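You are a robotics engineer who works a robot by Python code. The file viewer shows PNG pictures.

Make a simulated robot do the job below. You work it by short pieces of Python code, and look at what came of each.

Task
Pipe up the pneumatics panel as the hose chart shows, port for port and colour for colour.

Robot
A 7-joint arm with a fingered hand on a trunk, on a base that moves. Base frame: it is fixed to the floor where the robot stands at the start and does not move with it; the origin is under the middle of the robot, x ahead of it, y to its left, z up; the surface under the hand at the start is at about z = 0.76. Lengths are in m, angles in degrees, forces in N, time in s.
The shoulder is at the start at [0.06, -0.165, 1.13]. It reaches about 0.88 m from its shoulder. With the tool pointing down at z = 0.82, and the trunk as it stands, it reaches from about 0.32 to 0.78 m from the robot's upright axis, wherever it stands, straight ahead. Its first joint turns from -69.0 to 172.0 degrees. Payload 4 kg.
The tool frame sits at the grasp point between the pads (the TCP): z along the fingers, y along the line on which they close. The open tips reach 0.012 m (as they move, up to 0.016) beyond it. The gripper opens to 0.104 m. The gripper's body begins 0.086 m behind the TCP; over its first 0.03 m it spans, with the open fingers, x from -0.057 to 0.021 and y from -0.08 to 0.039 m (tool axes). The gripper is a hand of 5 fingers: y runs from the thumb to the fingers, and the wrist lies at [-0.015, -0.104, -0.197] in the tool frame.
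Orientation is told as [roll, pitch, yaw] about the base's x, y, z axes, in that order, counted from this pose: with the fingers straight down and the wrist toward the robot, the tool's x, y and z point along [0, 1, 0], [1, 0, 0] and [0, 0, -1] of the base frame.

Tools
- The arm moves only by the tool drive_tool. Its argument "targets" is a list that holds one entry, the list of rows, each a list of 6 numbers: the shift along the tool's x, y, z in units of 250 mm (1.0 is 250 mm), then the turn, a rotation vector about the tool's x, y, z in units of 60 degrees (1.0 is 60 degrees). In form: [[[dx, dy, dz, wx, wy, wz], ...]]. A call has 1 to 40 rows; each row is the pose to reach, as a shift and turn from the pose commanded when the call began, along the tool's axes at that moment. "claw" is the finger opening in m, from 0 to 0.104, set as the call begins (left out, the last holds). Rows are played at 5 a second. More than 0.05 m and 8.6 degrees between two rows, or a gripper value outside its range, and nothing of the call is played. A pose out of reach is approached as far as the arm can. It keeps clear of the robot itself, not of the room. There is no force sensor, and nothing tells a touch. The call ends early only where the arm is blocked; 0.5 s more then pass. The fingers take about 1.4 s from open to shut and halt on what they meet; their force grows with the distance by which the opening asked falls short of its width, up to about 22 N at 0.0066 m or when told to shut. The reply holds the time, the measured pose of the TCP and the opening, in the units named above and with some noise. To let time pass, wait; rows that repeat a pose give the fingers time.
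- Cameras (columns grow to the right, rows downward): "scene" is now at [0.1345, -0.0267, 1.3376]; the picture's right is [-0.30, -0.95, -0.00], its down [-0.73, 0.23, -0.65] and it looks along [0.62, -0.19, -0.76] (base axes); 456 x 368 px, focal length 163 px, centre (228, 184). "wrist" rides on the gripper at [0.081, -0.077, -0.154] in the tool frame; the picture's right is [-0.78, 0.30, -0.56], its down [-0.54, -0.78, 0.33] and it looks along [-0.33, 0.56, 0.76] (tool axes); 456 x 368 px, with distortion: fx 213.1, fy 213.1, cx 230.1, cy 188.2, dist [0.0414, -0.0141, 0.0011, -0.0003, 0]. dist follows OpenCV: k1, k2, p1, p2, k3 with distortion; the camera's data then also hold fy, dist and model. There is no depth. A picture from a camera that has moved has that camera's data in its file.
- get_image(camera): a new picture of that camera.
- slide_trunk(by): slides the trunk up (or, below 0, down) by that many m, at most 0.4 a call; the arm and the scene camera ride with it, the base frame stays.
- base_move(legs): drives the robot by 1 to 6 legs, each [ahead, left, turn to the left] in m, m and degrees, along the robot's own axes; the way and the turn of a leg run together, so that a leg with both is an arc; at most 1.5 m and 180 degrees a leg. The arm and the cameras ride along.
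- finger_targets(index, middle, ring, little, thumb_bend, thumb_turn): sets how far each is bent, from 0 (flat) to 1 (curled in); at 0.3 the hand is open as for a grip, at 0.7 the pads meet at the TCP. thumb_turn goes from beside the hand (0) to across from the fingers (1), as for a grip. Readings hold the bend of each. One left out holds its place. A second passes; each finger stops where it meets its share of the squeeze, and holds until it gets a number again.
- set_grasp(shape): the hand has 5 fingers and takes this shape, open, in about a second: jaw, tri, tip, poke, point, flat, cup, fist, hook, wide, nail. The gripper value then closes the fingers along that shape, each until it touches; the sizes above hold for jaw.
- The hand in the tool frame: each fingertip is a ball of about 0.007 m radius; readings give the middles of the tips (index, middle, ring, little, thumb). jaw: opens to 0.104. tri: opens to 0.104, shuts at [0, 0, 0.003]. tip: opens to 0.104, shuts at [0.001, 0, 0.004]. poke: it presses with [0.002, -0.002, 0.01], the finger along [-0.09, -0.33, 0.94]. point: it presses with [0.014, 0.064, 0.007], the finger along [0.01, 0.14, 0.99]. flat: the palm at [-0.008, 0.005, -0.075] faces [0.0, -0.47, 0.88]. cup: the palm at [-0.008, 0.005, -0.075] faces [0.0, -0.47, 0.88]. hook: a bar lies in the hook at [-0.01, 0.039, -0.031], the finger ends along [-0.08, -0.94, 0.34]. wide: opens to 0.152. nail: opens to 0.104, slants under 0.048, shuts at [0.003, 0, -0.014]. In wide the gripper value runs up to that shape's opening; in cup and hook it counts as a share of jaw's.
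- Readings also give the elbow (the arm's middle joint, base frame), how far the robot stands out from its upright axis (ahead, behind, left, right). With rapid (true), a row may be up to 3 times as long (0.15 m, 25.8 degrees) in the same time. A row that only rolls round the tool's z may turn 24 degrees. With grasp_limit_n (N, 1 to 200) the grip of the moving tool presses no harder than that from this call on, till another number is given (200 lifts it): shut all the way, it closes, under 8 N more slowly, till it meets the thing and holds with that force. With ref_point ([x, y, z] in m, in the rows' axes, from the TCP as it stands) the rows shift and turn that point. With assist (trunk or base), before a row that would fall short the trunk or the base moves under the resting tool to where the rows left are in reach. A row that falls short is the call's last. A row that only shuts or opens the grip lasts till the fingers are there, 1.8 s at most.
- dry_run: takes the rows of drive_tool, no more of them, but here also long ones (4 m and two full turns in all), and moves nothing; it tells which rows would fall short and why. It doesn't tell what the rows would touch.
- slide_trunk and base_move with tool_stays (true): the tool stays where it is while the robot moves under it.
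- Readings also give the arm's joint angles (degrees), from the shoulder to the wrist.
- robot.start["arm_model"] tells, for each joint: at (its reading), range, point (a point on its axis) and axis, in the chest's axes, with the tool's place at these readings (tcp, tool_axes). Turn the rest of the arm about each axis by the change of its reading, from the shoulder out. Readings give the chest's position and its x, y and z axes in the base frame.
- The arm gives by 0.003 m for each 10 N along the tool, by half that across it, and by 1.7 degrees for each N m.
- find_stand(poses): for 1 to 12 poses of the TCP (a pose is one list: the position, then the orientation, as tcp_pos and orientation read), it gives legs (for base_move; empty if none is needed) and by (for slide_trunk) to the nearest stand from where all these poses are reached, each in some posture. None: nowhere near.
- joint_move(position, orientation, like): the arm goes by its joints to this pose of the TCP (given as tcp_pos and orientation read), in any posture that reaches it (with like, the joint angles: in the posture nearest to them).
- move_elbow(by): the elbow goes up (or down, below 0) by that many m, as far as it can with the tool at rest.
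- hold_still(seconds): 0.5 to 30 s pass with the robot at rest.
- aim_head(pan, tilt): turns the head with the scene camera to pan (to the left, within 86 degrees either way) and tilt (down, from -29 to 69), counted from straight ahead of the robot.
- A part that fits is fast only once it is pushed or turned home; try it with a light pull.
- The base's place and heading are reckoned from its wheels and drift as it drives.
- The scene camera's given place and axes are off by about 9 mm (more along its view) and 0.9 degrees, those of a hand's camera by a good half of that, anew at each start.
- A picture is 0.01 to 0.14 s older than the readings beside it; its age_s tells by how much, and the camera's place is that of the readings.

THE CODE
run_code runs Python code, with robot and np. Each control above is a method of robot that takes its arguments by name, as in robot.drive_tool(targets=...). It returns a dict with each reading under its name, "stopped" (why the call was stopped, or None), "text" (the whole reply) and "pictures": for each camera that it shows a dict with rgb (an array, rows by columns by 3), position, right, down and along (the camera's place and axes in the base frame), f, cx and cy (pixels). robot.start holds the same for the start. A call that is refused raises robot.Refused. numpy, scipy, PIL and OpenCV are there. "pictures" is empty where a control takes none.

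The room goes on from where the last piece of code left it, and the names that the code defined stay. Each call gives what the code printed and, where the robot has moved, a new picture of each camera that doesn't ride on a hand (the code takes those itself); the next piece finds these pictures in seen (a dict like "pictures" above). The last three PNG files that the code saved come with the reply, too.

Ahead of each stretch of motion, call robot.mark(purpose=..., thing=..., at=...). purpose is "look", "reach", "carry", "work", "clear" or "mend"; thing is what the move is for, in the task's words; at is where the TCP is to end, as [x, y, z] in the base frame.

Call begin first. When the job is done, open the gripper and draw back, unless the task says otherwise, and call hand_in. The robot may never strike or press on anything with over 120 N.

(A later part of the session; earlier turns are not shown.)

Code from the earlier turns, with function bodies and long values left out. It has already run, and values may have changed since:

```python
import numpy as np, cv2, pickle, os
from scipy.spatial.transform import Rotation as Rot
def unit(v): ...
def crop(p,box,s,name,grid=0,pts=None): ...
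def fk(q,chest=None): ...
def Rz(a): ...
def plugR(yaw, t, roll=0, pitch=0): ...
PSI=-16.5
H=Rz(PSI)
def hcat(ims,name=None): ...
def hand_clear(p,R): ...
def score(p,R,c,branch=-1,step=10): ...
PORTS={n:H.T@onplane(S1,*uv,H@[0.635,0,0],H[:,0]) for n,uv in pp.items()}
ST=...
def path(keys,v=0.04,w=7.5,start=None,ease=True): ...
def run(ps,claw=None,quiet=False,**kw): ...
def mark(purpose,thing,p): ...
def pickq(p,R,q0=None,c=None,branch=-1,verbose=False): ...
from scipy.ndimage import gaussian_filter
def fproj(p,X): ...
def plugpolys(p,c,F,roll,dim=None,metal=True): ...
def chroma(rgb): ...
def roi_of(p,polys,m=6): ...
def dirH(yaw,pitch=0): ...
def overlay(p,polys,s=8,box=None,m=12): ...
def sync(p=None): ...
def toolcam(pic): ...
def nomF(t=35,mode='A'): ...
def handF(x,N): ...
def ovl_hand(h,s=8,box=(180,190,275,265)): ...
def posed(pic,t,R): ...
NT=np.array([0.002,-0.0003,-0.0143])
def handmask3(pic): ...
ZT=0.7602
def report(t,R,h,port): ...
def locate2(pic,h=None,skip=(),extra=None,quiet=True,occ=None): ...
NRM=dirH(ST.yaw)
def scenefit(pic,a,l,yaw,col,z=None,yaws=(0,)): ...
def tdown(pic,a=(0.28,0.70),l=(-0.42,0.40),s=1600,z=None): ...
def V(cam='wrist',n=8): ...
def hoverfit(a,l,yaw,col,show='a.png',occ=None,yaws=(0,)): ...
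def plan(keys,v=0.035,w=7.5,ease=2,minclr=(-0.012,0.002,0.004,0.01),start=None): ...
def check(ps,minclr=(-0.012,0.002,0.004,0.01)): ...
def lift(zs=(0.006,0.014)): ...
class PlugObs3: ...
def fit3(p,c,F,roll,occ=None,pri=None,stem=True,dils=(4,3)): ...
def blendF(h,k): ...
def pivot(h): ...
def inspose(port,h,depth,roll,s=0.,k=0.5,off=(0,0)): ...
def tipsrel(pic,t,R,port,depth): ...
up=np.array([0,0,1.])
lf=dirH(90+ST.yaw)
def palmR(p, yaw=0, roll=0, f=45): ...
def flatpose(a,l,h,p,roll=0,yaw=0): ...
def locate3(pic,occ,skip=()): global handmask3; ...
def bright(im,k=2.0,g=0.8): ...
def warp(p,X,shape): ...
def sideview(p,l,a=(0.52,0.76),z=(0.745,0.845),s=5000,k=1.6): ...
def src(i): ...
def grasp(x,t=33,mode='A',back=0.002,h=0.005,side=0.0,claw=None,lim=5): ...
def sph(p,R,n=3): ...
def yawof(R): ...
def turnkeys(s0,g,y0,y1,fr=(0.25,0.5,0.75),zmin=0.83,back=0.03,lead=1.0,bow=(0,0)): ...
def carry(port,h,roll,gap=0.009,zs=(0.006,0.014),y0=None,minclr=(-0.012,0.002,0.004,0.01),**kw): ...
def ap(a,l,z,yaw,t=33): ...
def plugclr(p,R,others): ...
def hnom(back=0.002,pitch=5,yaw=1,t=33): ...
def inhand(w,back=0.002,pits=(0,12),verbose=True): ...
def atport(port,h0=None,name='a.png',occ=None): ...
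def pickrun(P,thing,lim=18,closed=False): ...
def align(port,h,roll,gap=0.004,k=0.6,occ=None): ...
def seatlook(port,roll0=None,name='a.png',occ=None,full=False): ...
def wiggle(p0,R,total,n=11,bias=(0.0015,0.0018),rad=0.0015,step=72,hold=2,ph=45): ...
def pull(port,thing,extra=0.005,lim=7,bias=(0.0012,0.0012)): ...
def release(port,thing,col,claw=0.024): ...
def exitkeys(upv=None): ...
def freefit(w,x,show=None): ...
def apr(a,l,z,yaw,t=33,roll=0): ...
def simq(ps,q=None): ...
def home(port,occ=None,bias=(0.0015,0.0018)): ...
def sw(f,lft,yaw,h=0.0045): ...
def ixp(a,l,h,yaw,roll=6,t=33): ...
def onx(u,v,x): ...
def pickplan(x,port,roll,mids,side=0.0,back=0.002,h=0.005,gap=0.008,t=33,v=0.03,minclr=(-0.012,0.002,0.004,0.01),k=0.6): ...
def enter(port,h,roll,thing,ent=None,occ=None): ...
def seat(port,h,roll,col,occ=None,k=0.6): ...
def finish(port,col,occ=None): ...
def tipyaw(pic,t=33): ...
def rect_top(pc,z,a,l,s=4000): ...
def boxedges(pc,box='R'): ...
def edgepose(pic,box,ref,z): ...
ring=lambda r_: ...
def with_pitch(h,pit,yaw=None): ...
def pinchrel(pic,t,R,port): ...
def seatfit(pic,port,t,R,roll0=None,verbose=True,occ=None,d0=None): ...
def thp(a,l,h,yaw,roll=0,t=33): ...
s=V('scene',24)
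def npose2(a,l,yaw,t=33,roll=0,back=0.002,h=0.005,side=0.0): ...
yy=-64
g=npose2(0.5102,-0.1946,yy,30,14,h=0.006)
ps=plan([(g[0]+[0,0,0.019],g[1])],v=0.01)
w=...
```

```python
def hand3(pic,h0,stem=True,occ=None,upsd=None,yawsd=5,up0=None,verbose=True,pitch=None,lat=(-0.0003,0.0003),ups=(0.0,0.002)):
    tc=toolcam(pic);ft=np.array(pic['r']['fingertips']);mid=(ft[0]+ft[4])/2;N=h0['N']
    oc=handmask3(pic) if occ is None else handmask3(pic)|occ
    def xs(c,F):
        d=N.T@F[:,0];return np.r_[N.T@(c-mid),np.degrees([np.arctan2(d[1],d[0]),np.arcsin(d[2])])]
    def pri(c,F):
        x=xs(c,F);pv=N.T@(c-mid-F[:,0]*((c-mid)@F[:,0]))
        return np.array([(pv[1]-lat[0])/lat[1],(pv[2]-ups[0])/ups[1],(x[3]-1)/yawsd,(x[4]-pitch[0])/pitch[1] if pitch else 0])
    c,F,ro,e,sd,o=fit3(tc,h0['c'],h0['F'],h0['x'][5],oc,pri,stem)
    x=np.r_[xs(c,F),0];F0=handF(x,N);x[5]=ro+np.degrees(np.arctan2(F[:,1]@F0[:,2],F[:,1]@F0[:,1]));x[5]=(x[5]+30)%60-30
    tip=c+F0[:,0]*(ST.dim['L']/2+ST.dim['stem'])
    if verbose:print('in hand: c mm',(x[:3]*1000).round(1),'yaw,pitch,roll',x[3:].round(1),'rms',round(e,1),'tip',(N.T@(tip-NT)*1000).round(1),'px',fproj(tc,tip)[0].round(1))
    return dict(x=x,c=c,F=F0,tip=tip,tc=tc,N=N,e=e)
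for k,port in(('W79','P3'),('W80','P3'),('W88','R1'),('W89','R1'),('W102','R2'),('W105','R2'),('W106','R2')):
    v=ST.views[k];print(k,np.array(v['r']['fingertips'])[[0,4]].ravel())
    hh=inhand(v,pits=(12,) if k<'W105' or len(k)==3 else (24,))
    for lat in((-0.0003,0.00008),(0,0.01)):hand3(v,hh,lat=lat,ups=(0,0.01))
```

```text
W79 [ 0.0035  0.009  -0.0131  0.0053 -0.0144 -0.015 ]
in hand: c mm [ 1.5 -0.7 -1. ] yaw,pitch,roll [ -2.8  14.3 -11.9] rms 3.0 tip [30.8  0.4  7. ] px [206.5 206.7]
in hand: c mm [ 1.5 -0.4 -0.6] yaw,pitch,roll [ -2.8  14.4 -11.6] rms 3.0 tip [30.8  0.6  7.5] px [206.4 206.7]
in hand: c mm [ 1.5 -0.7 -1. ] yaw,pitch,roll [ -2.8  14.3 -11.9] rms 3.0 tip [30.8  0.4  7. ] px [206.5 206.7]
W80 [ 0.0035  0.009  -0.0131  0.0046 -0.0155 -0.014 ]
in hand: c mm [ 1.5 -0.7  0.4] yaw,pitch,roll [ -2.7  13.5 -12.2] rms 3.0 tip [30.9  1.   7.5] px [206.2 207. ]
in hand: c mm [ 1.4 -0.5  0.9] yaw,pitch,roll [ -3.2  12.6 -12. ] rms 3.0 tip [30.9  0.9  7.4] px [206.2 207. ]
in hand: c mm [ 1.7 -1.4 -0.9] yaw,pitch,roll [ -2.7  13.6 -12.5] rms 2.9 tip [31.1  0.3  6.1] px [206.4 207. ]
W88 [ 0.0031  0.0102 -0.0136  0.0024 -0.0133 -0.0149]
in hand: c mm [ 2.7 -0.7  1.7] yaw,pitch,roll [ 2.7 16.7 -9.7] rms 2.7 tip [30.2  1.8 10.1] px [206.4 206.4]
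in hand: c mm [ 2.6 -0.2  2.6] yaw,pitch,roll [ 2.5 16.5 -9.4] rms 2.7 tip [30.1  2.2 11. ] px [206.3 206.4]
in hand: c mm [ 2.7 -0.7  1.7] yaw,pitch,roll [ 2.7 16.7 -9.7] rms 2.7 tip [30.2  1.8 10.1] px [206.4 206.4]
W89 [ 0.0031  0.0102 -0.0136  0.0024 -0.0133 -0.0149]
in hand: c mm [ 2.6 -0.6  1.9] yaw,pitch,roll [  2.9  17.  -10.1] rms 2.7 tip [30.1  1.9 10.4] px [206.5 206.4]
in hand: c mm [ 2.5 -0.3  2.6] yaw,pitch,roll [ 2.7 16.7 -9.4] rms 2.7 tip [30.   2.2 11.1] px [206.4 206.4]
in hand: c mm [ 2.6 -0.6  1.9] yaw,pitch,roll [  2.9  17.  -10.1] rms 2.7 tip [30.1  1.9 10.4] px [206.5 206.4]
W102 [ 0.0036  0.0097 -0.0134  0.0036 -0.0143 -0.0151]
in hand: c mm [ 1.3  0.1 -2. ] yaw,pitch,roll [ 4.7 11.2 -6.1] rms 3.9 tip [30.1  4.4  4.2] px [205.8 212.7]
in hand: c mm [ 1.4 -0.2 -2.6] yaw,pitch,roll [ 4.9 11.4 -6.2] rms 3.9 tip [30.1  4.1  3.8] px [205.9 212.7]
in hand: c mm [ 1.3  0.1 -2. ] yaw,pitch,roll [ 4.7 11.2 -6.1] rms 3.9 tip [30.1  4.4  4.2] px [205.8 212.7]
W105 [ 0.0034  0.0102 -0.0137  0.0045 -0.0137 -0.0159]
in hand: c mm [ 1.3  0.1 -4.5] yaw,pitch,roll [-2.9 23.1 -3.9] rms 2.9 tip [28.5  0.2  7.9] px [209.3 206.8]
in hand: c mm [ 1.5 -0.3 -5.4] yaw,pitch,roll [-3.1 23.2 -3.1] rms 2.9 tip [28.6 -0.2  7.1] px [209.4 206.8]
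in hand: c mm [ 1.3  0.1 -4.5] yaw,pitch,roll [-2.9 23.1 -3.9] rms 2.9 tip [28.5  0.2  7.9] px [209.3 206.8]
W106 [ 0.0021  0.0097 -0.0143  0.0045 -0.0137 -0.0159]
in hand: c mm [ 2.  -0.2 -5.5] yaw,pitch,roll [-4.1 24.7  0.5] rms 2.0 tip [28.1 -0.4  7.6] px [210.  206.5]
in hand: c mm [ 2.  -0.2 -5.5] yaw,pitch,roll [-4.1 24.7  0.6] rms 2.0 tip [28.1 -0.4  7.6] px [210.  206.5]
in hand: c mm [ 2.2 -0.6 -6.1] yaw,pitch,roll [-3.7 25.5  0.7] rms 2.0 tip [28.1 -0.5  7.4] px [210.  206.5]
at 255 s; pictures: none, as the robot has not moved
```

```python
def pickplan(x,port,roll,mids,side=0.0,back=0.002,h=0.005,gap=0.008,t=33,v=0.03,minclr=(-0.012,0.002,0.004,0.01),k=0.6,groll=0,pit=14):
    g=npose2(*x,t=t,roll=groll,back=back,h=h,side=side);ST.t=33;ST.mode='A'
    P=dict(g=g,down=path([(g[0]+[0,0,0.009],g[1]),g],v=0.009,ease=1),up=[(g[0]+[0,0,z],g[1]) for z in(0.006,0.014)],port=port,roll=roll,back=back)
    P['end']=inspose(port,hnom(back+0.001,pit,0),-gap,roll,0,k) if isinstance(port,str) else port
    P['carry']=path(list(mids)+[P['end']],v=v,w=7.9,ease=2,start=P['up'][-1])
    check(P['down'][-2:]+P['up']+P['carry'],minclr);return P
def seat(port,h,roll,col,occ=None,k=0.6,force=False):
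    nm={'b':'blue','y':'yellow','r':'red'}[col]
    e=report(ST.cp,ST.cR,h,port)
    if (np.hypot(e[1],e[2])>0.002 or e[0]<-0.009) and not force:
        h=align(port,h,roll,gap=0.004,k=k,occ=occ)
        if h is None:return False
        e=report(ST.cp,ST.cR,h,port)
    if np.hypot(e[1],e[2])>0.0035 or e[0]>-0.001:print('OFF AXIS');return False
    ds=[d for d in(-0.005,-0.003,-0.001,0.0015,0.0035,0.0042,0.0042) if d>e[0]+0.0005]
    ps=check([inspose(port,h,d,roll,0,k,off=(0,-0.0004)) for d in ds],minclr=(-0.012,0.0,0.004,0.01))
    if not ST.ok:return False
    mark('work','push the %s plug into %s'%(nm,port),inspose(port,h,0.0151,roll,1,1)[0])
    run(ps,claw=0.0,grasp_limit_n=22,quiet=True)
    w=V();h2=hand3(w,h,stem=False,occ=occ);t,R=locate2(w,h2,skip=(port,),occ=occ);e=report(t,R,h2,port);ST.w=w;ST.loc=(t,R);ST.h=h;ST.h2=h2
    pc=posed(w,t,R);b_=np.radians(np.arange(24)*15);rg=fproj(pc,H@PORTS[port]+np.outer(np.cos(b_),lf)*0.003+np.outer(np.sin(b_),up)*0.003)
    hcat([bright(ovl_hand(h2,8,(185,180,275,255)),1.2),bright(overlay(w,[(0,rg)],8,(185,180,275,255)),1.2)],'a.png')
    if e[0]<0.002:print('NOT ENTERED');return False
    return drive(port,h,roll,col,occ,k)
def drive(port,h,roll,col,occ=None,k=0.6,bias=(0.0015,0.0018)):
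    nm={'b':'blue','y':'yellow','r':'red'}[col]
    ps=[inspose(port,h,d,roll,s,k+(1-k)*u) for d,s,u in((0.005,0.4,0.45),(0.0062,0.8,0.85),(0.0075,1,1))]
    ps+=wiggle(ps[-1][0],ps[-1][1],0.0165,n=12,bias=bias,hold=1)
    check(ps,minclr=(-0.012,-0.006,0.004,0.01))
    if not ST.ok:return False
    run(ps,quiet=True);xs_,e=seatlook(port,None,occ=occ);print('overshoot',round((ST.cp-ST.loc[0])@NRM*1000,1))
    if xs_[0]<0.0143 or e[0]>0.006:print('NOT HOME');return False
    xs_,e=pull(port,'check the %s plug in %s with a light pull'%(nm,port))
    print('pull load mm',round((ST.loc[0]-ST.cp)@NRM*1000,1))
    return xs_[0]>0.0141
mids=[apr(0.503,-0.205,0.825,-58,30,14),apr(0.50,-0.265,0.90,-32,30,15),apr(0.56,-0.33,0.928,-6,28,16)]
P=pickplan((0.511,-0.1925,-67),'V12',16,mids,t=30,groll=14,h=0.0058,pit=10)
if ST.ok and pickrun(P,'yellow hose plug to port V12'):h=atport('V12')
```

```text
rows 18 hand [-0.002  0.019  0.007  0.205] [ 1  1 12 17] arm [0.12  0.017 0.04  0.242] [ 1  1 14  0] margin 13.0 q [  3.  45.  31.  71.  21. -69.  84.] elbow [ 0.21 -0.17  1.07]
closed to 0.0086
lifted 0.0083
t 261.4 tcpH [ 0.6159 -0.3459  0.9165] err mm [ 1.9 -5.3  2.3] deg [ 0.1  -0.09  0.04] open 0.0058 q [  4.  45.  32.  71.  21. -69.  83.] elbowH [ 0.208 -0.163  1.066] chest [0.0622, 0.1866, 1.3007] stopped None
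   tips [0.0044, 0.0103, -0.0131] [0.0032, -0.0138, -0.0137] arm clr [0.249 0.084 0.043 0.266]
in hand: c mm [ 0.5  0.7 -8.8] yaw,pitch,roll [ -1.1  10.3 -27.2] rms 3.2 tip [30.1  1.6 -3.6] px [207.4 214.4]
loc {'C2': 0.1, 'V4': 0.3, 'V2': 0.1, 'V12': 0.1, 'b3b': 0.3, 'y4a': 0.5, 'y4b': 0.5} camdata-loc [-1.   0.7 -1.4]
tip-port (in,left,up) mm [-7.9 -0.  -5.9] yaw,pitch [-2.9  6. ]
at 261 s; pictures: scene, a.png
```

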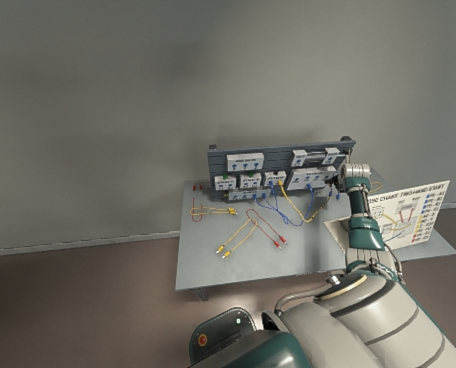

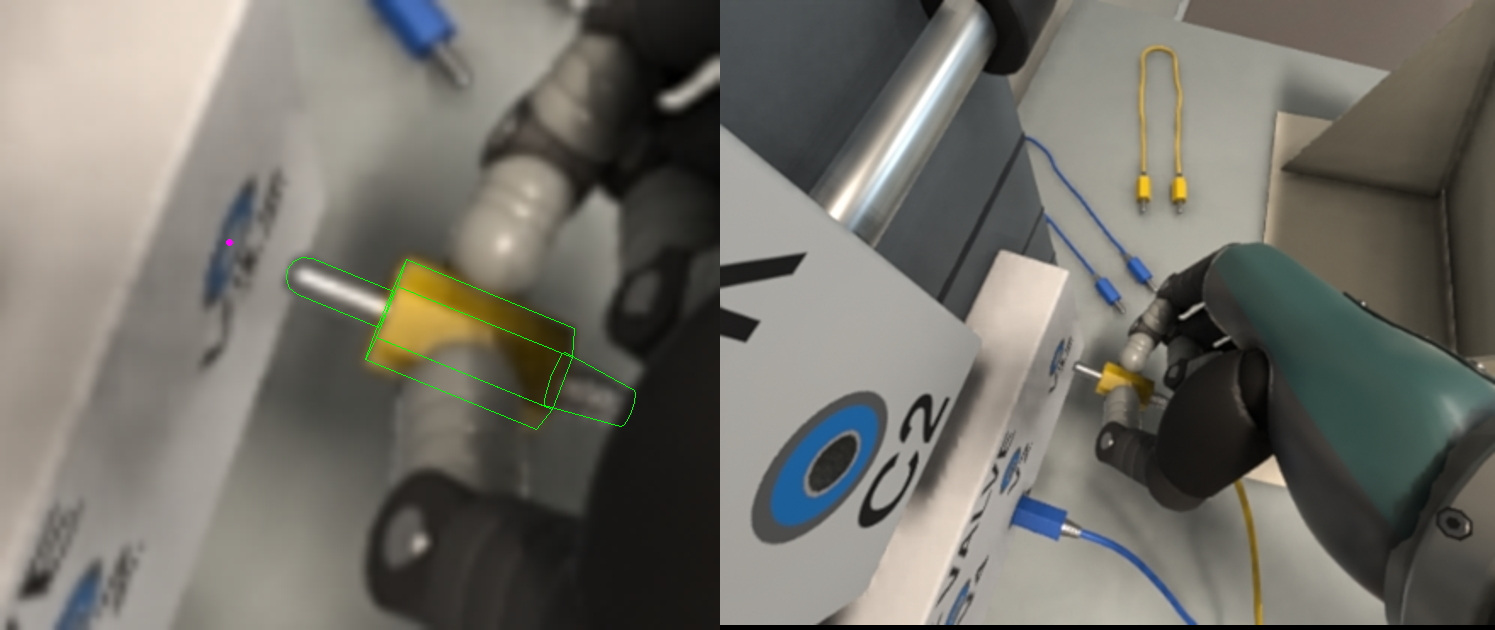

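```python
ok=seat('V12',h,16,'y');print(ok)
```

```text
tip-port (in,left,up) mm [-7.9 -0.  -5.9] yaw,pitch [-2.9  6. ]
rows 2 hand [0.16  0.029 0.042 0.201] [0 1 0 1] arm [0.25  0.08  0.046 0.261] [0 1 0 1] margin 45.0 q [  5.  45.  31.  70.  21. -70.  83.] elbow [ 0.21 -0.17  1.07]
in hand: c mm [ 0.5  0.7 -8.9] yaw,pitch,roll [ -1.1  10.3 -27. ] rms 3.1 tip [30.1  1.6 -3.6] px [207.4 214.4]
loc {'V4': 0.0, 'V2': 0.1, 'V12': 0.1, 'b3b': 0.5, 'y4a': 0.2, 'y4b': 0.3} camdata-loc [ 0.9  0.7 -0.2]
tip-port (in,left,up) mm [-4.2 -0.4 -0.9] yaw,pitch [-2.3  5.6]
tip-port (in,left,up) mm [-4.2 -0.4 -0.9] yaw,pitch [-2.3  5.6]
rows 6 hand [0.163 0.021 0.046 0.192] [0 4 0 4] arm [0.252 0.072 0.049 0.253] [0 4 0 4] margin 45.0 q [  7.  46.  30.  68.  21. -69.  83.] elbow [ 0.22 -0.17  1.07]
in hand: c mm [ 0.7  0.3 -8.2] yaw,pitch,roll [  0.3  16.1 -25.5] rms 3.1 tip [29.5  2.7 -0.5] px [207.5 213.9]
loc {'V2': 0.0, 'y4a': 0.3, 'y4b': 0.2} camdata-loc [ 0.1  0.7 -0.7]
tip-port (in,left,up) mm [2.6 0.6 2.7] yaw,pitch [-2.7 11.6]
rows 16 hand [0.163 0.002 0.046 0.184] [ 5 14  2 14] arm [0.246 0.062 0.046 0.244] [ 2 15  2 15] margin 47.0 q [ 10.  45.  29.  66.  19. -66.  85.] elbow [ 0.23 -0.16  1.07]
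loc {'V2': 0.1, 'y4a': 0.2, 'y4b': 0.3} camdata-loc [-1.   0.  -0.8]
V12 depth mm 14.6 side -0.3 yaw,pitch,roll [-1.  -0.3 43.3] rms 2.5
tips rel plug centre (ahead,left,up) mm [ 1.2 -2.7 10.2]
overshoot 5.8
loc {'V2': 0.1, 'y4a': 0.2, 'y4b': 0.2} camdata-loc [-1.2  1.  -0.6]
V12 depth mm 13.8 side -0.1 yaw,pitch,roll [-3.5 -1.  39.9] rms 2.3
tips rel plug centre (ahead,left,up) mm [ 1.9 -2.5 10.2]
pull load mm 2.9
False
at 268 s; pictures: scene, a.png
```

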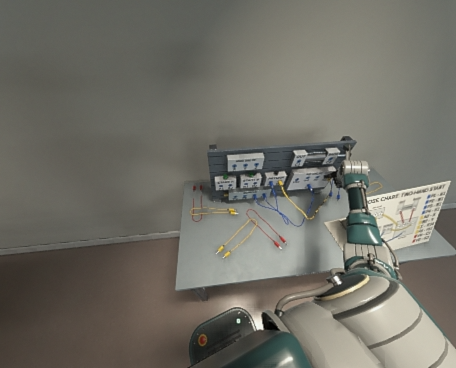

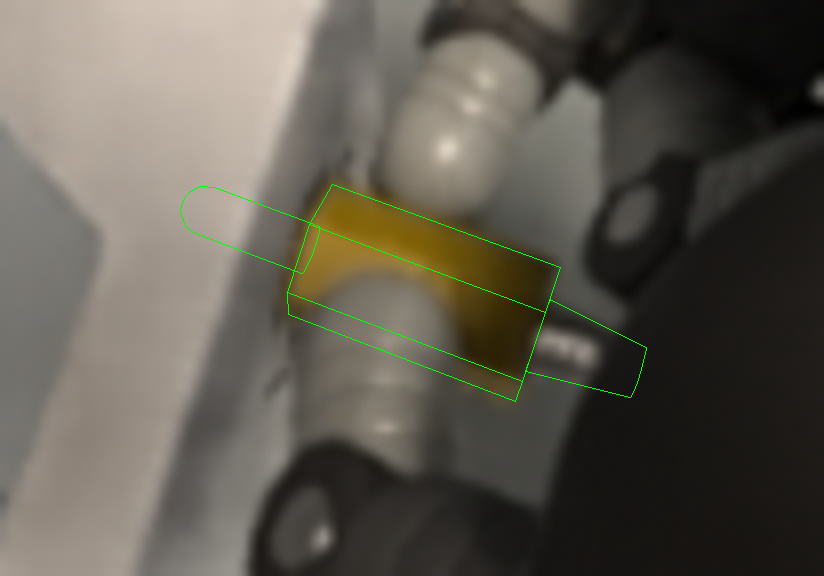

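```python
def flushview(port,w=None,loc=None,roll=0,s=10,k=1.6):
    w=w or ST.w;pc=posed(w,*(loc or ST.loc));Fp=Rz(PSI+ST.yaw);pl=plugpolys(pc,H@PORTS[port]-NRM*0.0129,Fp,roll);box=roi_of(pc,pl,8)
    return hcat([bright(overlay(pc,pl,s,box),k),bright(crop(w,tuple(int(v) for v in box),s,None),k)])
def edgedepth(port,w=None,loc=None,roll=0):
    """depth from the rear edge of the grip, on a rectified strip along the plug's top"""
    w=w or ST.w;pc=posed(w,*(loc or ST.loc));X=H@PORTS[port];v=unit(pc['position']-X-NRM*((pc['position']-X)@NRM));e=np.cross(v,NRM)
    u=np.arange(-0.036,0.004,0.0001);Q=np.array([X+v*0.0068+e*y+NRM*x for y in(-0.002,-0.001,0,0.001,0.002) for x in u])
    im=warp(pc,Q,(5,len(u))).astype(float).mean(0);return u,im
hcat([flushview('V12',roll=40)],'a.png')
u,im=edgedepth('V12')
for x_,c_ in list(zip(u,im))[::10]:print(round(x_*1000),c_.round(),end=' | ')
```

```text
-36 [25. 23. 21.] | -35 [28. 27. 25.] | -34 [42. 41. 38.] | -33 [66. 63. 59.] | -32 [86. 82. 77.] | -31 [85. 81. 75.] | -30 [87. 83. 77.] | -29 [83. 79. 72.] | -28 [82. 78. 70.] | -27 [64. 58. 45.] | -26 [45. 36. 15.] | -25 [47. 37.  8.] | -24 [51. 39.  6.] | -23 [55. 42.  6.] | -22 [60. 46.  7.] | -21 [70. 54. 12.] | -20 [77. 60. 15.] | -19 [84. 65. 18.] | -18 [93. 73. 26.] | -17 [110.  89.  41.] | -16 [123. 102.  57.] | -15 [127. 109.  68.] | -14 [131. 114.  76.] | -13 [138. 121.  83.] | -12 [135. 119.  81.] | -11 [134. 117.  78.] | -10 [134. 116.  76.] | -9 [135. 116.  73.] | -8 [137. 114.  67.] | -7 [140. 116.  61.] | -6 [145. 117.  54.] | -5 [150. 118.  48.] | -4 [151. 118.  42.] | -3 [152. 119.  43.] | -2 [148. 118.  50.] | -1 [112.  91.  47.] | 0 [86. 75. 57.] | 1 [98. 92. 84.] | 2 [104.  99.  92.] | 3 [108. 102.  96.] |
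at 268 s; pictures: a.png
```

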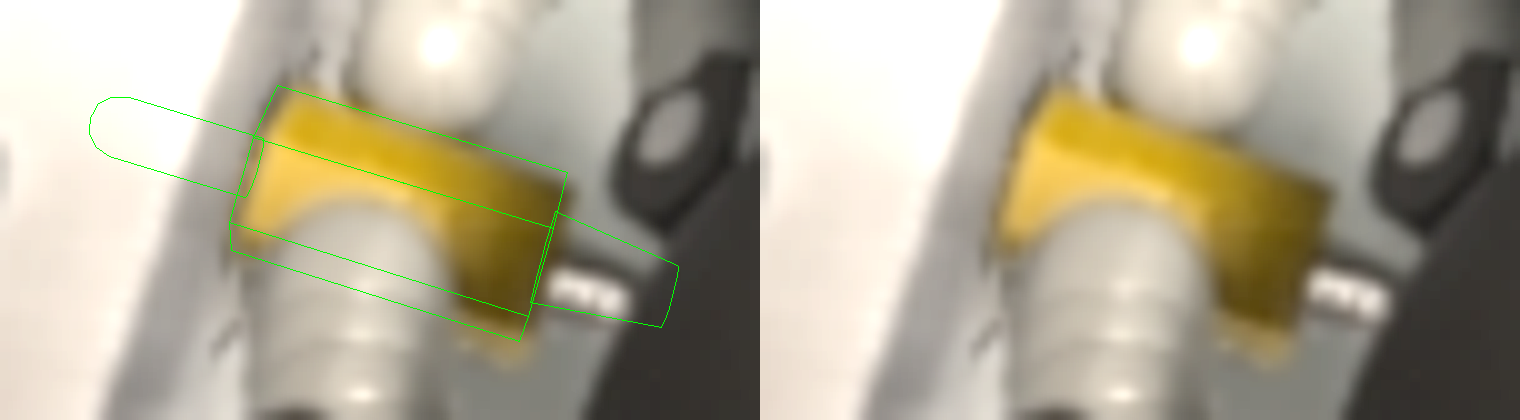

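```python
def edges(port,w,verbose=True):
    u,im=edgedepth(port,w,w['pose']);L=im@[0.3,0.59,0.11]
    C=np.abs(chroma(im[None])[0][:,1])/(L+25);g=np.gradient(gaussian_filter(C,3));gl=np.abs(np.gradient(gaussian_filter(L,3)))
    def pk_(g,lo,hi):
        m=(u>lo)&(u<hi);q=g[m];wt=np.clip(q-0.6*q.max(),0,None);return round((u[m]*wt).sum()/wt.sum()*1000,1)
    out=(pk_(-g,-0.006,0.003),pk_(g,-0.032,-0.023),pk_(gl,-0.005,0.002))
    if verbose:print(port,w['name'],'front, rear (chroma), front (luma)',out)
    return out
n_=ST.n
for port,ks_ in(('P3',('W82','W83','W84')),('R1',('W91','W92')),('V12',('W%d'%(n_-1),'W%d'%n_))):
    for k in ks_:edges(port,ST.views[k])
for k in ST.views:
    v=ST.views[k]
    if 'pose' in v and k[0]=='W' and 110<int(k[1:])<118 and abs((H.T@v['pose'][0])[1]+0.1)<0.02:edges('R2',v)
```

```text
P3 W82 front, rear (chroma), front (luma) (np.float64(-0.8), np.float64(-28.0), np.float64(-2.0))
P3 W83 front, rear (chroma), front (luma) (np.float64(0.1), np.float64(-25.8), np.float64(-0.9))
P3 W84 front, rear (chroma), front (luma) (np.float64(0.1), np.float64(-26.7), np.float64(-0.7))
R1 W91 front, rear (chroma), front (luma) (np.float64(0.3), np.float64(-25.7), np.float64(0.4))
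R1 W92 front, rear (chroma), front (luma) (np.float64(0.4), np.float64(-25.9), np.float64(-0.1))
V12 W124 front, rear (chroma), front (luma) (np.float64(0.1), np.float64(-25.6), np.float64(-0.8))
V12 W125 front, rear (chroma), front (luma) (np.float64(-0.3), np.float64(-26.4), np.float64(-1.1))
R2 W111 front, rear (chroma), front (luma) (np.float64(-1.4), np.float64(-29.4), np.float64(-0.5))
R2 W113 front, rear (chroma), front (luma) (np.float64(-4.6), np.float64(-30.1), np.float64(-1.9))
R2 W114 front, rear (chroma), front (luma) (np.float64(0.5), np.float64(-25.1), np.float64(1.6))
R2 W116 front, rear (chroma), front (luma) (np.float64(0.7), np.float64(-24.9), np.float64(1.7))
at 268 s; pictures: none, as the robot has not moved
```

```python
s=V('scene')
ra=scenefit(s,0.40,-0.057,205,'r');rb=scenefit(s,0.42,-0.09,205,'r')
hcat([crop(ST.views['S65'],(315,170,456,265),5,None),crop(s,(315,170,456,265),5,None)],'a.png')
tdown(s,a=(0.25,0.72),l=(-0.42,0.3),s=1400).save('b.png')
ST.seated['V12']='y'
for ro,t_ in((14,30),(8,31),(0,33)):
    g=npose2(*ra,t_,ro);print(ro,'wrist',(H.T@(g[0]+g[1]@[-0.015,-0.104,-0.197])).round(3),hand_clear(*g).round(3),plugclr(*g,[rb]))
    for br in(-1,1):print('   ',br,score(*g,ST.ch,branch=br))
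```

```text
scene fit [  0.4011  -0.0548 211.6479] rms 2.8
scene fit [  0.4203  -0.0882 210.8796] rms 2.2
14 wrist [ 0.527 -0.053  0.939] [-0.002  0.019  0.232  0.245] [(8, np.float64(4.1))]
    -1 (np.float64(17.05223510109559), array([ 17.4038,  49.8397, -39.3327,  71.0058,  77.6166, -93.4709, -87.0201]))
    1 (np.float64(17.083635947736305), array([ 68.4506,  -2.6872, 128.7217,  71.0058,  74.735 ,  73.2976,  21.828 ]))
8 wrist [ 0.538 -0.067  0.928] [-0.002  0.008  0.218  0.234] [(8, np.float64(-1.5))]
    -1 (np.float64(5.677671856110108), array([  59.0187,   -3.7678,  114.1951,   64.6672,  -92.6835,  -88.9771, -159.1585]))
    1 (np.float64(5.666451843285028), array([  12.1013,   37.9474,  -15.454 ,   64.6672, -117.9658,  107.8947,   83.278 ]))
0 wrist [ 0.554 -0.082  0.909] [-0.001 -0.003  0.204  0.218] [(8, np.float64(-9.2))]
    -1 (np.float64(-5.181432049035601), array([  41.282 ,   -0.4133,   82.6957,   53.9366,  -61.5075, -112.7729, -153.2861]))
    1 (np.float64(-5.174784453396704), array([ 41.282 ,  -0.4133,  82.6957,  53.9366, 118.4962, 112.7607,  26.7183]))
at 268 s; pictures: a.png, b.png
```

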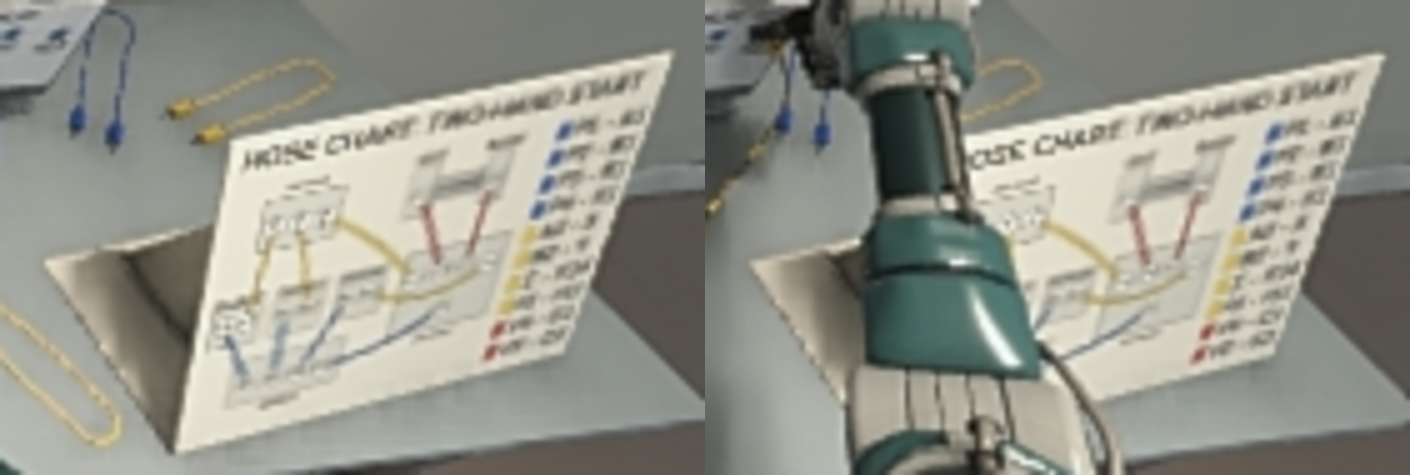

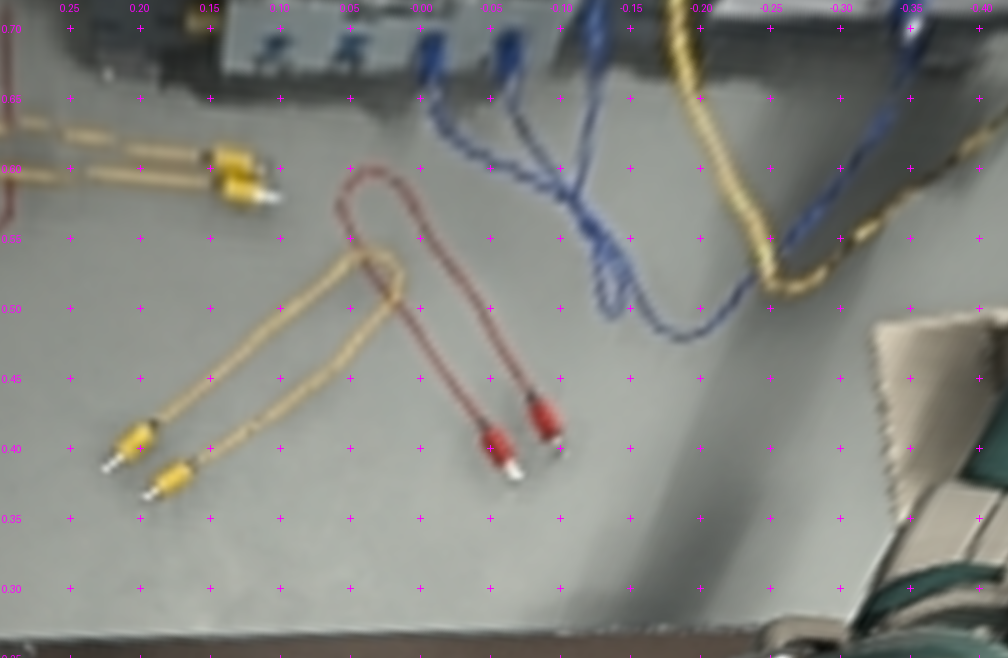

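```python
def jrot(qa,qb,us):return [fk(qa+(qb-qa)*u,ST.ch)[1] for u in us]
def at(R,a,l,z):return H@[a,l,z]-R@NT,R
def desc(R):
    F=H.T@R@nomF(33);return np.round([np.degrees(np.arctan2(F[1,0],F[0,0])),np.degrees(np.arcsin(F[2,0])),np.degrees(np.arcsin(F[2,1]))])
del ST.seated['V12']
release('V12','yellow plug in V12','y',claw=0.024)
g=npose2(*ra,30,14,h=0.0045);hv=(g[0]+[0,0,0.024],g[1])
q1=pickq(*hv,np.array([17,50,-39,71,78,-93,-87.]));print(q1)
Rs=jrot(ST.q,q1,(0.2,0.42,0.64,0.85));print([desc(R) for R in Rs])
ks=exitkeys(unit(up-lf*0.27))+[at(Rs[0],0.54,-0.26,0.99),at(Rs[1],0.45,-0.16,0.97),at(Rs[2],0.385,-0.085,0.91),at(Rs[3],0.385,-0.06,0.84),hv]
ps=path(ks[:1],v=0.007,ease=False);ps+=path(ks[1:],v=0.035,w=8,ease=2,start=ps[-1])
ps=check(ps,(-0.012,-0.001,0.004,0.01))
Q,mg,dq=simq(ps);print(Q[::4].round())
```

```text
[ 19.6384  53.8561 -43.3603  75.2039  82.1859 -92.9826 -84.3702]
[array([ 42., -18.,  15.]), array([ 95., -28.,  25.]), array([146., -19.,  36.]), array([-173.,   -6.,   29.])]
rows 34 hand [0.021 0.012 0.023 0.194] [33  0  4  0] arm [0.143 0.023 0.055 0.243] [33 33  0 33] margin 14.0 q [  13.   48.  -28.   75.   72. -101.  -86.] elbow [ 0.24 -0.16  1.07]
DRY: would fall short: row 27, 28, 29, 30, 31, 32, 33, 34 (row 27: the arm would meet the robot's body; short by 0.003 m and 91.0 degrees; another posture of the arm reaches the last pose; with assist the robot looks for a place from which the rows are in reach)
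NOT OK
[[   7.   45.   31.   69.   20.  -67.   85.]
 [  -7.   46.   40.   85.   29.  -76.   77.]
 [ -14.   51.   38.   93.   42.  -84.   56.]
 [ -23.   53.   38.  104.   52.  -89.   36.]
 [ -29.   55.   33.  111.   60.  -91.   17.]
 [ -28.   59.   18.  113.   66.  -88.   -3.]
 [ -12.   60.   -4.  102.   72.  -88.  -33.]
 [   4.   53.  -21.   88.   72.  -96.  -65.]
 [  13.   48.  -28.   75.   72. -101.  -86.]]
at 269 s; pictures: scene
```

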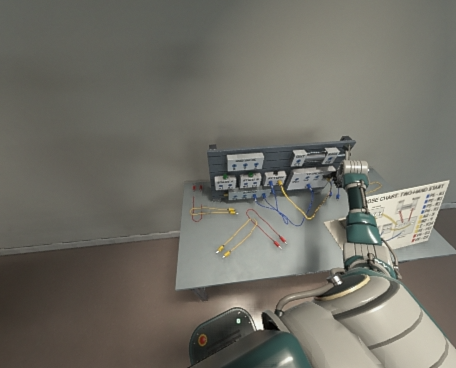

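```python
def rows_of(ps):
    out=[];prev=np.zeros(3)
    for p,R in ps:
        v=Rot.from_matrix(ST.cR.T@R).as_rotvec();n=np.linalg.norm(v)
        if n>1e-6:
            alt=v*(1-2*np.pi/n)
            if np.linalg.norm(alt-prev)<np.linalg.norm(v-prev):v=alt
        prev=v;out.append(np.r_[ST.cR.T@(p-ST.cp)/0.25,np.degrees(v)/60].tolist())
    return out
ps=check(ps,(-0.012,-0.001,0.004,0.01))
rr=np.array(rows_of(ps));print(np.linalg.norm(np.diff(rr[:,3:],axis=0),axis=1).round(3)*60)
```

```text
rows 34 hand [0.021 0.012 0.023 0.194] [33  0  4  0] arm [0.143 0.023 0.055 0.243] [33 33  0 33] margin 14.0 q [  13.   48.  -28.   75.   72. -101.  -86.] elbow [ 0.24 -0.16  1.07]
[ 0.    0.    2.46  7.98  7.98  7.98  7.98  7.98  7.98  7.98  7.98  7.98  7.98  7.98  7.98  7.98  8.04  8.04  8.04  8.16  8.34  8.4   8.46  8.46  8.52  8.52
  8.7   9.6  10.38  8.7   4.44  0.9   0.06]
at 269 s; pictures: scene
```

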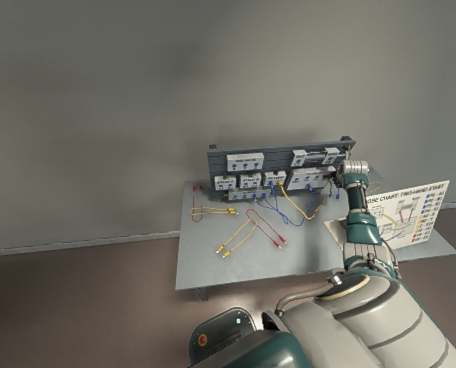

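```python
def travel(ps,thing,target,claw=0.026,n=3):
    if n:run(ps[:n],quiet=True)
    mark('reach',thing,target)
    try:return run(ps[n:],claw=claw)
    except robot.Refused as e:
        print('refused',e);m=(n+len(ps))//2;run(ps[n:m],claw=claw,quiet=True);return run(ps[m:])
if ST.ok:
    travel(ps,'red hose plug',g[0]);x=hoverfit(*ra,'r')
```

```text
t 276.5 tcpH [ 0.3991 -0.0578  0.7816] err mm [-0.6  1.3  2.1] deg [0.03 0.14 0.33] open 0.0255 q [  12.   48.  -27.   76.   72. -101.  -86.] elbowH [ 0.242 -0.155  1.073] chest [0.0634, 0.188, 1.3006] stopped None
   tips [0.0019, 0.0206, -0.0131] [0.0021, -0.0206, -0.0154] arm clr [0.146 0.026 0.193 0.245]
hover fit [  0.4015  -0.056  212.5812   1.0411] rms 2.4
at 277 s; pictures: scene, a.png
```

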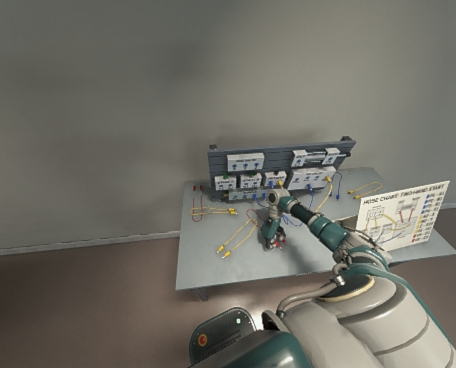

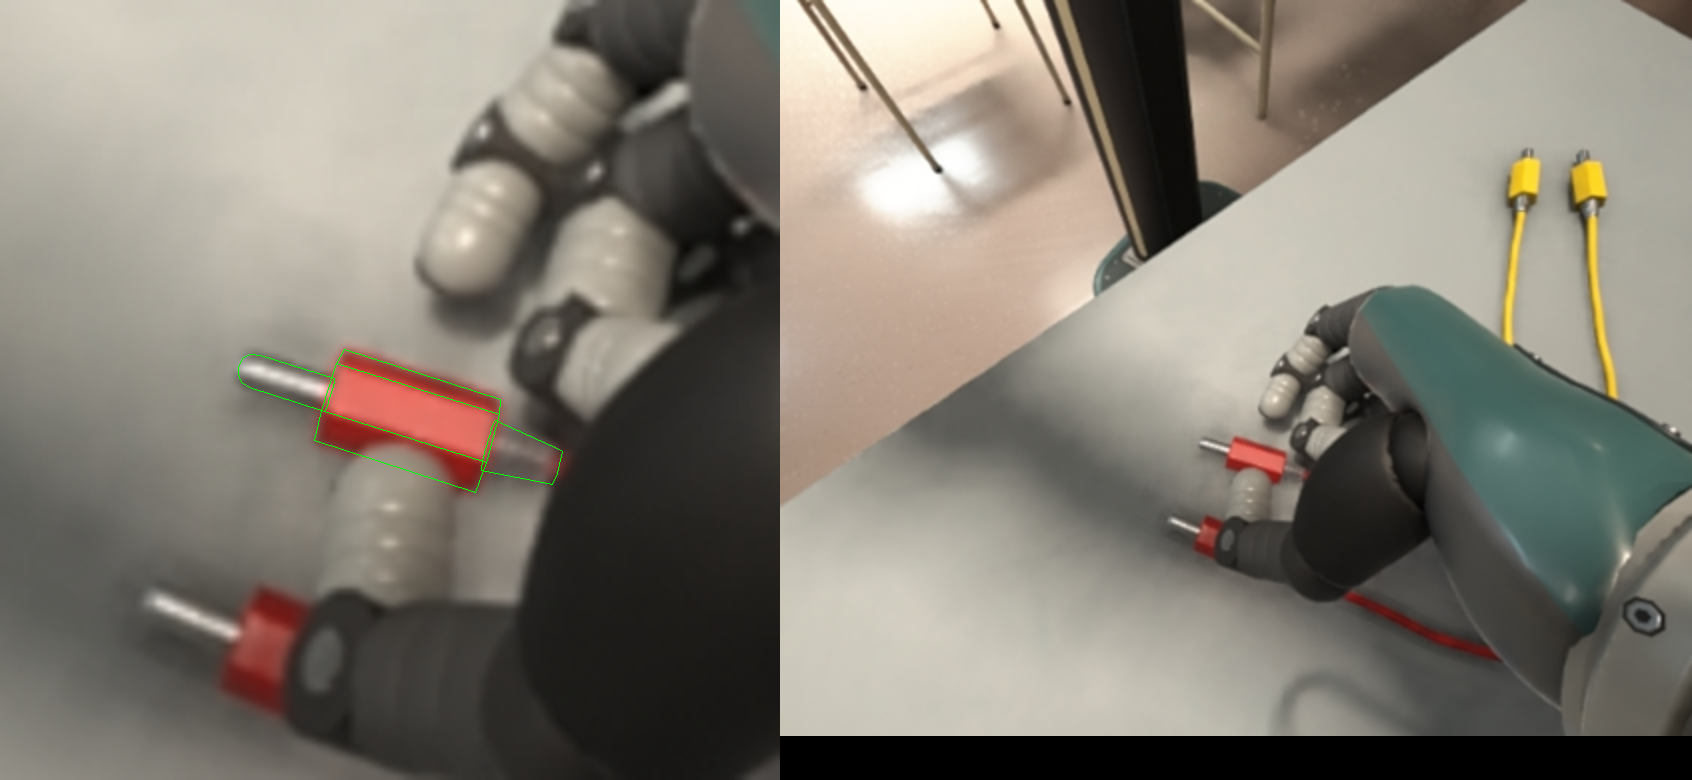

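```python
def level(R,f):
    y,p,r_=desc(R);return Rot.from_rotvec(dirH(y+90)*np.radians(p*f)).as_matrix()@R
ro=8
hN=hnom(0.003,12,0);print([sph(*inspose('V2',hN,d,ro,s_,k),2) for d,s_,k in((-0.002,0,0.6),(0.017,1,1))])
end=inspose('V2',hN,-0.008,ro,0,0.6);q1=pickq(*end,np.array([4,45,32,71,21,-69,83.]));print(q1)
Rs=[level(R,0.45) for R in jrot(ST.q,q1,(0.13,0.35,0.58,0.82))];print([desc(R) for R in Rs])
mids=[at(Rs[0],0.385,-0.062,0.835),at(Rs[1],0.38,-0.085,0.905),at(Rs[2],0.43,-0.155,0.95),at(Rs[3],0.53,-0.255,0.955)]
P=pickplan(x,'V2',ro,mids,t=30,groll=12,h=0.0035,pit=12)
if ST.ok and ST.qend[5]<0 and pickrun(P,'red hose plug to port V2'):h=atport('V2')
```

```text
[[(6, np.float64(6.5)), (7, np.float64(8.3))], [(1, np.float64(5.7)), (6, np.float64(6.8))]]
[  4.3358  35.39    31.1793  83.3603   4.5107 -74.5206  86.4628]
[array([-169.,   -2.,   29.]), array([150., -10.,  41.]), array([ 98., -18.,  31.]), array([ 38., -13.,  12.])]
rows 36 hand [-0.004  0.008  0.017  0.204] [ 1 35 27 35] arm [0.115 0.013 0.078 0.239] [ 1  1 30  0] margin 14.0 q [ -0.  42.  25.  83.  11. -73.  95.] elbow [ 0.19 -0.16  1.05]
closed to 0.0112
lifted 0.0101
t 287.3 tcpH [ 0.6127 -0.2913  0.9215] err mm [-0.4 -0.8  2.5] deg [-0.2   0.19 -0.01] open 0.0081 q [  1.  41.  27.  84.  10. -74.  93.] elbowH [ 0.191 -0.153  1.046] chest [0.0628, 0.1863, 1.2985] stopped None
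   tips [0.0023, 0.0106, -0.0142] [0.0037, -0.0145, -0.0139] arm clr [0.232 0.085 0.088 0.266]
in hand: c mm [ 3.2  0.7 -5. ] yaw,pitch,roll [-3.2 11.6 -7.6] rms 2.9 tip [31.6  0.9  1. ] px [205.8 210.5]
loc {'C2': 0.1, 'V14': 0.2, 'V4': 0.2, 'V2': 0.2, 'b3b': 0.2, 'y4a': 0.4, 'y4b': 0.3} camdata-loc [ 0.2 -0.2 -0.6]
tip-port (in,left,up) mm [-8.1  0.9 -4.4] yaw,pitch [-4.1  6.1]
at 287 s; pictures: scene, a.png
```

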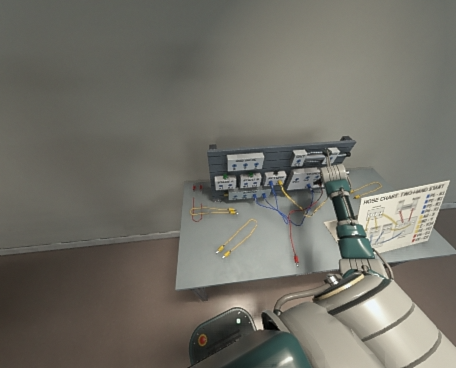

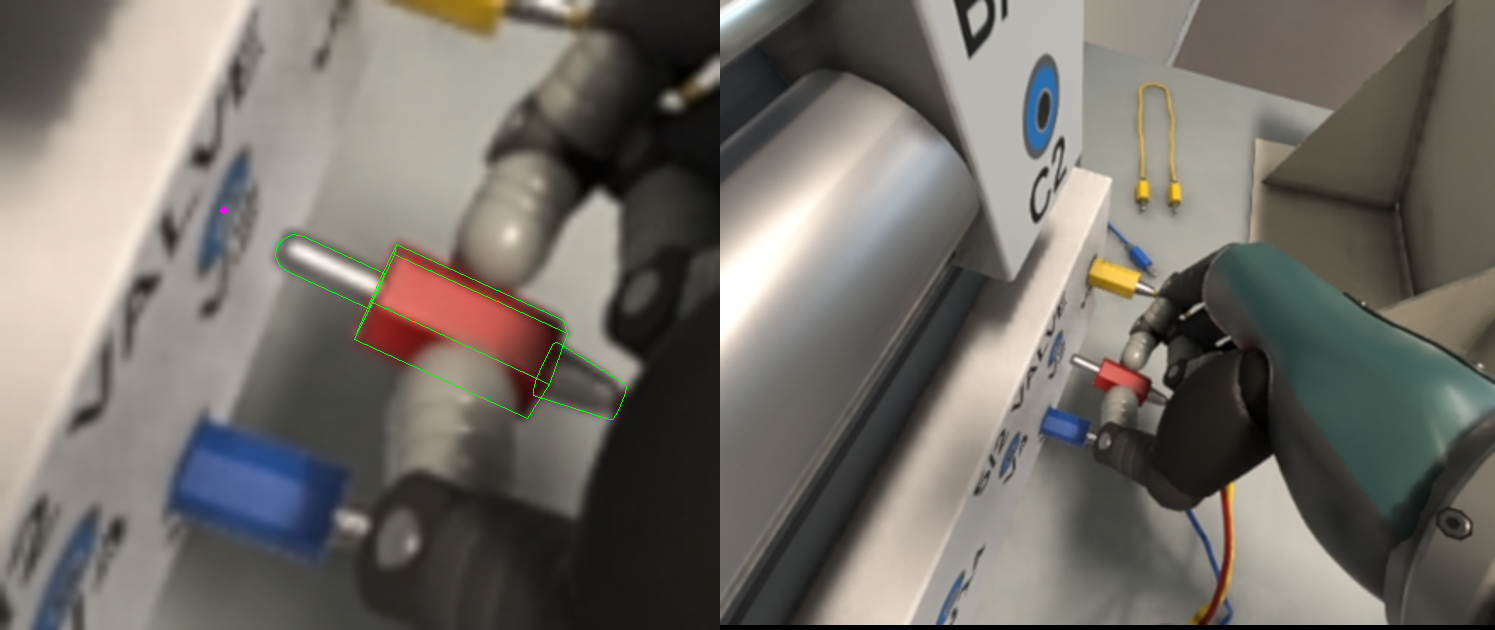

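```python
_hand3=hand3
def hand3(pic,h0,verbose=True,**kw):
    h=_hand3(pic,h0,verbose=False,**kw);N=h['N'];ft=np.array(pic['r']['fingertips']);mid=(ft[0]+ft[4])/2
    c=h['c'];d=h['F'][:,0];pv=c-d*((c-mid)@d);rr=unit(pv-h['tc']['position'])
    s=0.8*(-0.00015-(pv-mid)@N[:,1])/(rr@N[:,1]);s=np.clip(s,-0.003,0.003)
    h['c']=c+rr*s;h['tip']=h['tip']+unit(h['tip']-h['tc']['position'])*s;h['x'][:3]=N.T@(h['c']-mid);x=h['x']
    if verbose:print('in hand: c mm',(x[:3]*1000).round(1),'yaw,pitch,roll',x[3:].round(1),'ray shift',round(s*1000,1),'rms',round(h['e'],1),'tip',(N.T@(h['tip']-NT)*1000).round(1),'px',fproj(h['tc'],h['tip'])[0].round(1))
    return h
h=hand3(ST.w,h)
ok=seat('V2',h,ro,'r');print(ok)
s=V('scene');tdown(s,a=(0.25,0.72),l=(-0.42,0.3),s=1400).save('b.png')
```

```text
in hand: c mm [ 3.3 -0.1 -6.7] yaw,pitch,roll [-3.1 11.8 -7.6] ray shift 1.8 rms 2.9 tip [32.   0.1 -0.6] px [205.7 210.5]
tip-port (in,left,up) mm [-7.8  0.4 -6.1] yaw,pitch [-4.1  6.3]
rows 2 hand [0.168 0.007 0.066 0.203] [0 1 0 1] arm [0.233 0.084 0.088 0.264] [0 0 0 1] margin 41.0 q [  1.  41.  27.  84.  11. -74.  92.] elbow [ 0.2  -0.16  1.05]
in hand: c mm [ 3.5 -0.1 -6.6] yaw,pitch,roll [-2.4 13.2 -7.7] ray shift 1.5 rms 2.7 tip [32.   0.4  0.2] px [205.6 210.4]
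loc {'C2': 0.1, 'V14': 0.3, 'V4': 0.1, 'V2': 0.4, 'b3b': 1.3, 'y4a': 1.9, 'y4b': 1.7} camdata-loc [-0.1 -0.2  0.4]
tip-port (in,left,up) mm [-3.9 -0.3 -1. ] yaw,pitch [-2.6  8.5]
tip-port (in,left,up) mm [-3.9 -0.3 -1. ] yaw,pitch [-2.6  8.5]
rows 6 hand [0.171 0.006 0.068 0.193] [0 2 0 4] arm [0.234 0.075 0.089 0.254] [0 4 0 4] margin 41.0 q [  3.  42.  25.  82.  10. -74.  91.] elbow [ 0.21 -0.16  1.05]
in hand: c mm [ 2.3 -0.1 -7.3] yaw,pitch,roll [-0.7 19.  -3.5] ray shift 0.9 rms 3.0 tip [30.5  0.2  2.8] px [207.2 209.2]
loc {'C2': 0.1, 'V14': 0.1, 'V4': 0.5, 'b3b': 0.1, 'y4a': 0.3, 'y4b': 0.4} camdata-loc [-1.3 -0.9 -0.2]
tip-port (in,left,up) mm [-0.1 -0.9  2.3] yaw,pitch [-1.6 13. ]
NOT ENTERED
False
at 290 s; pictures: scene, a.png, b.png
```

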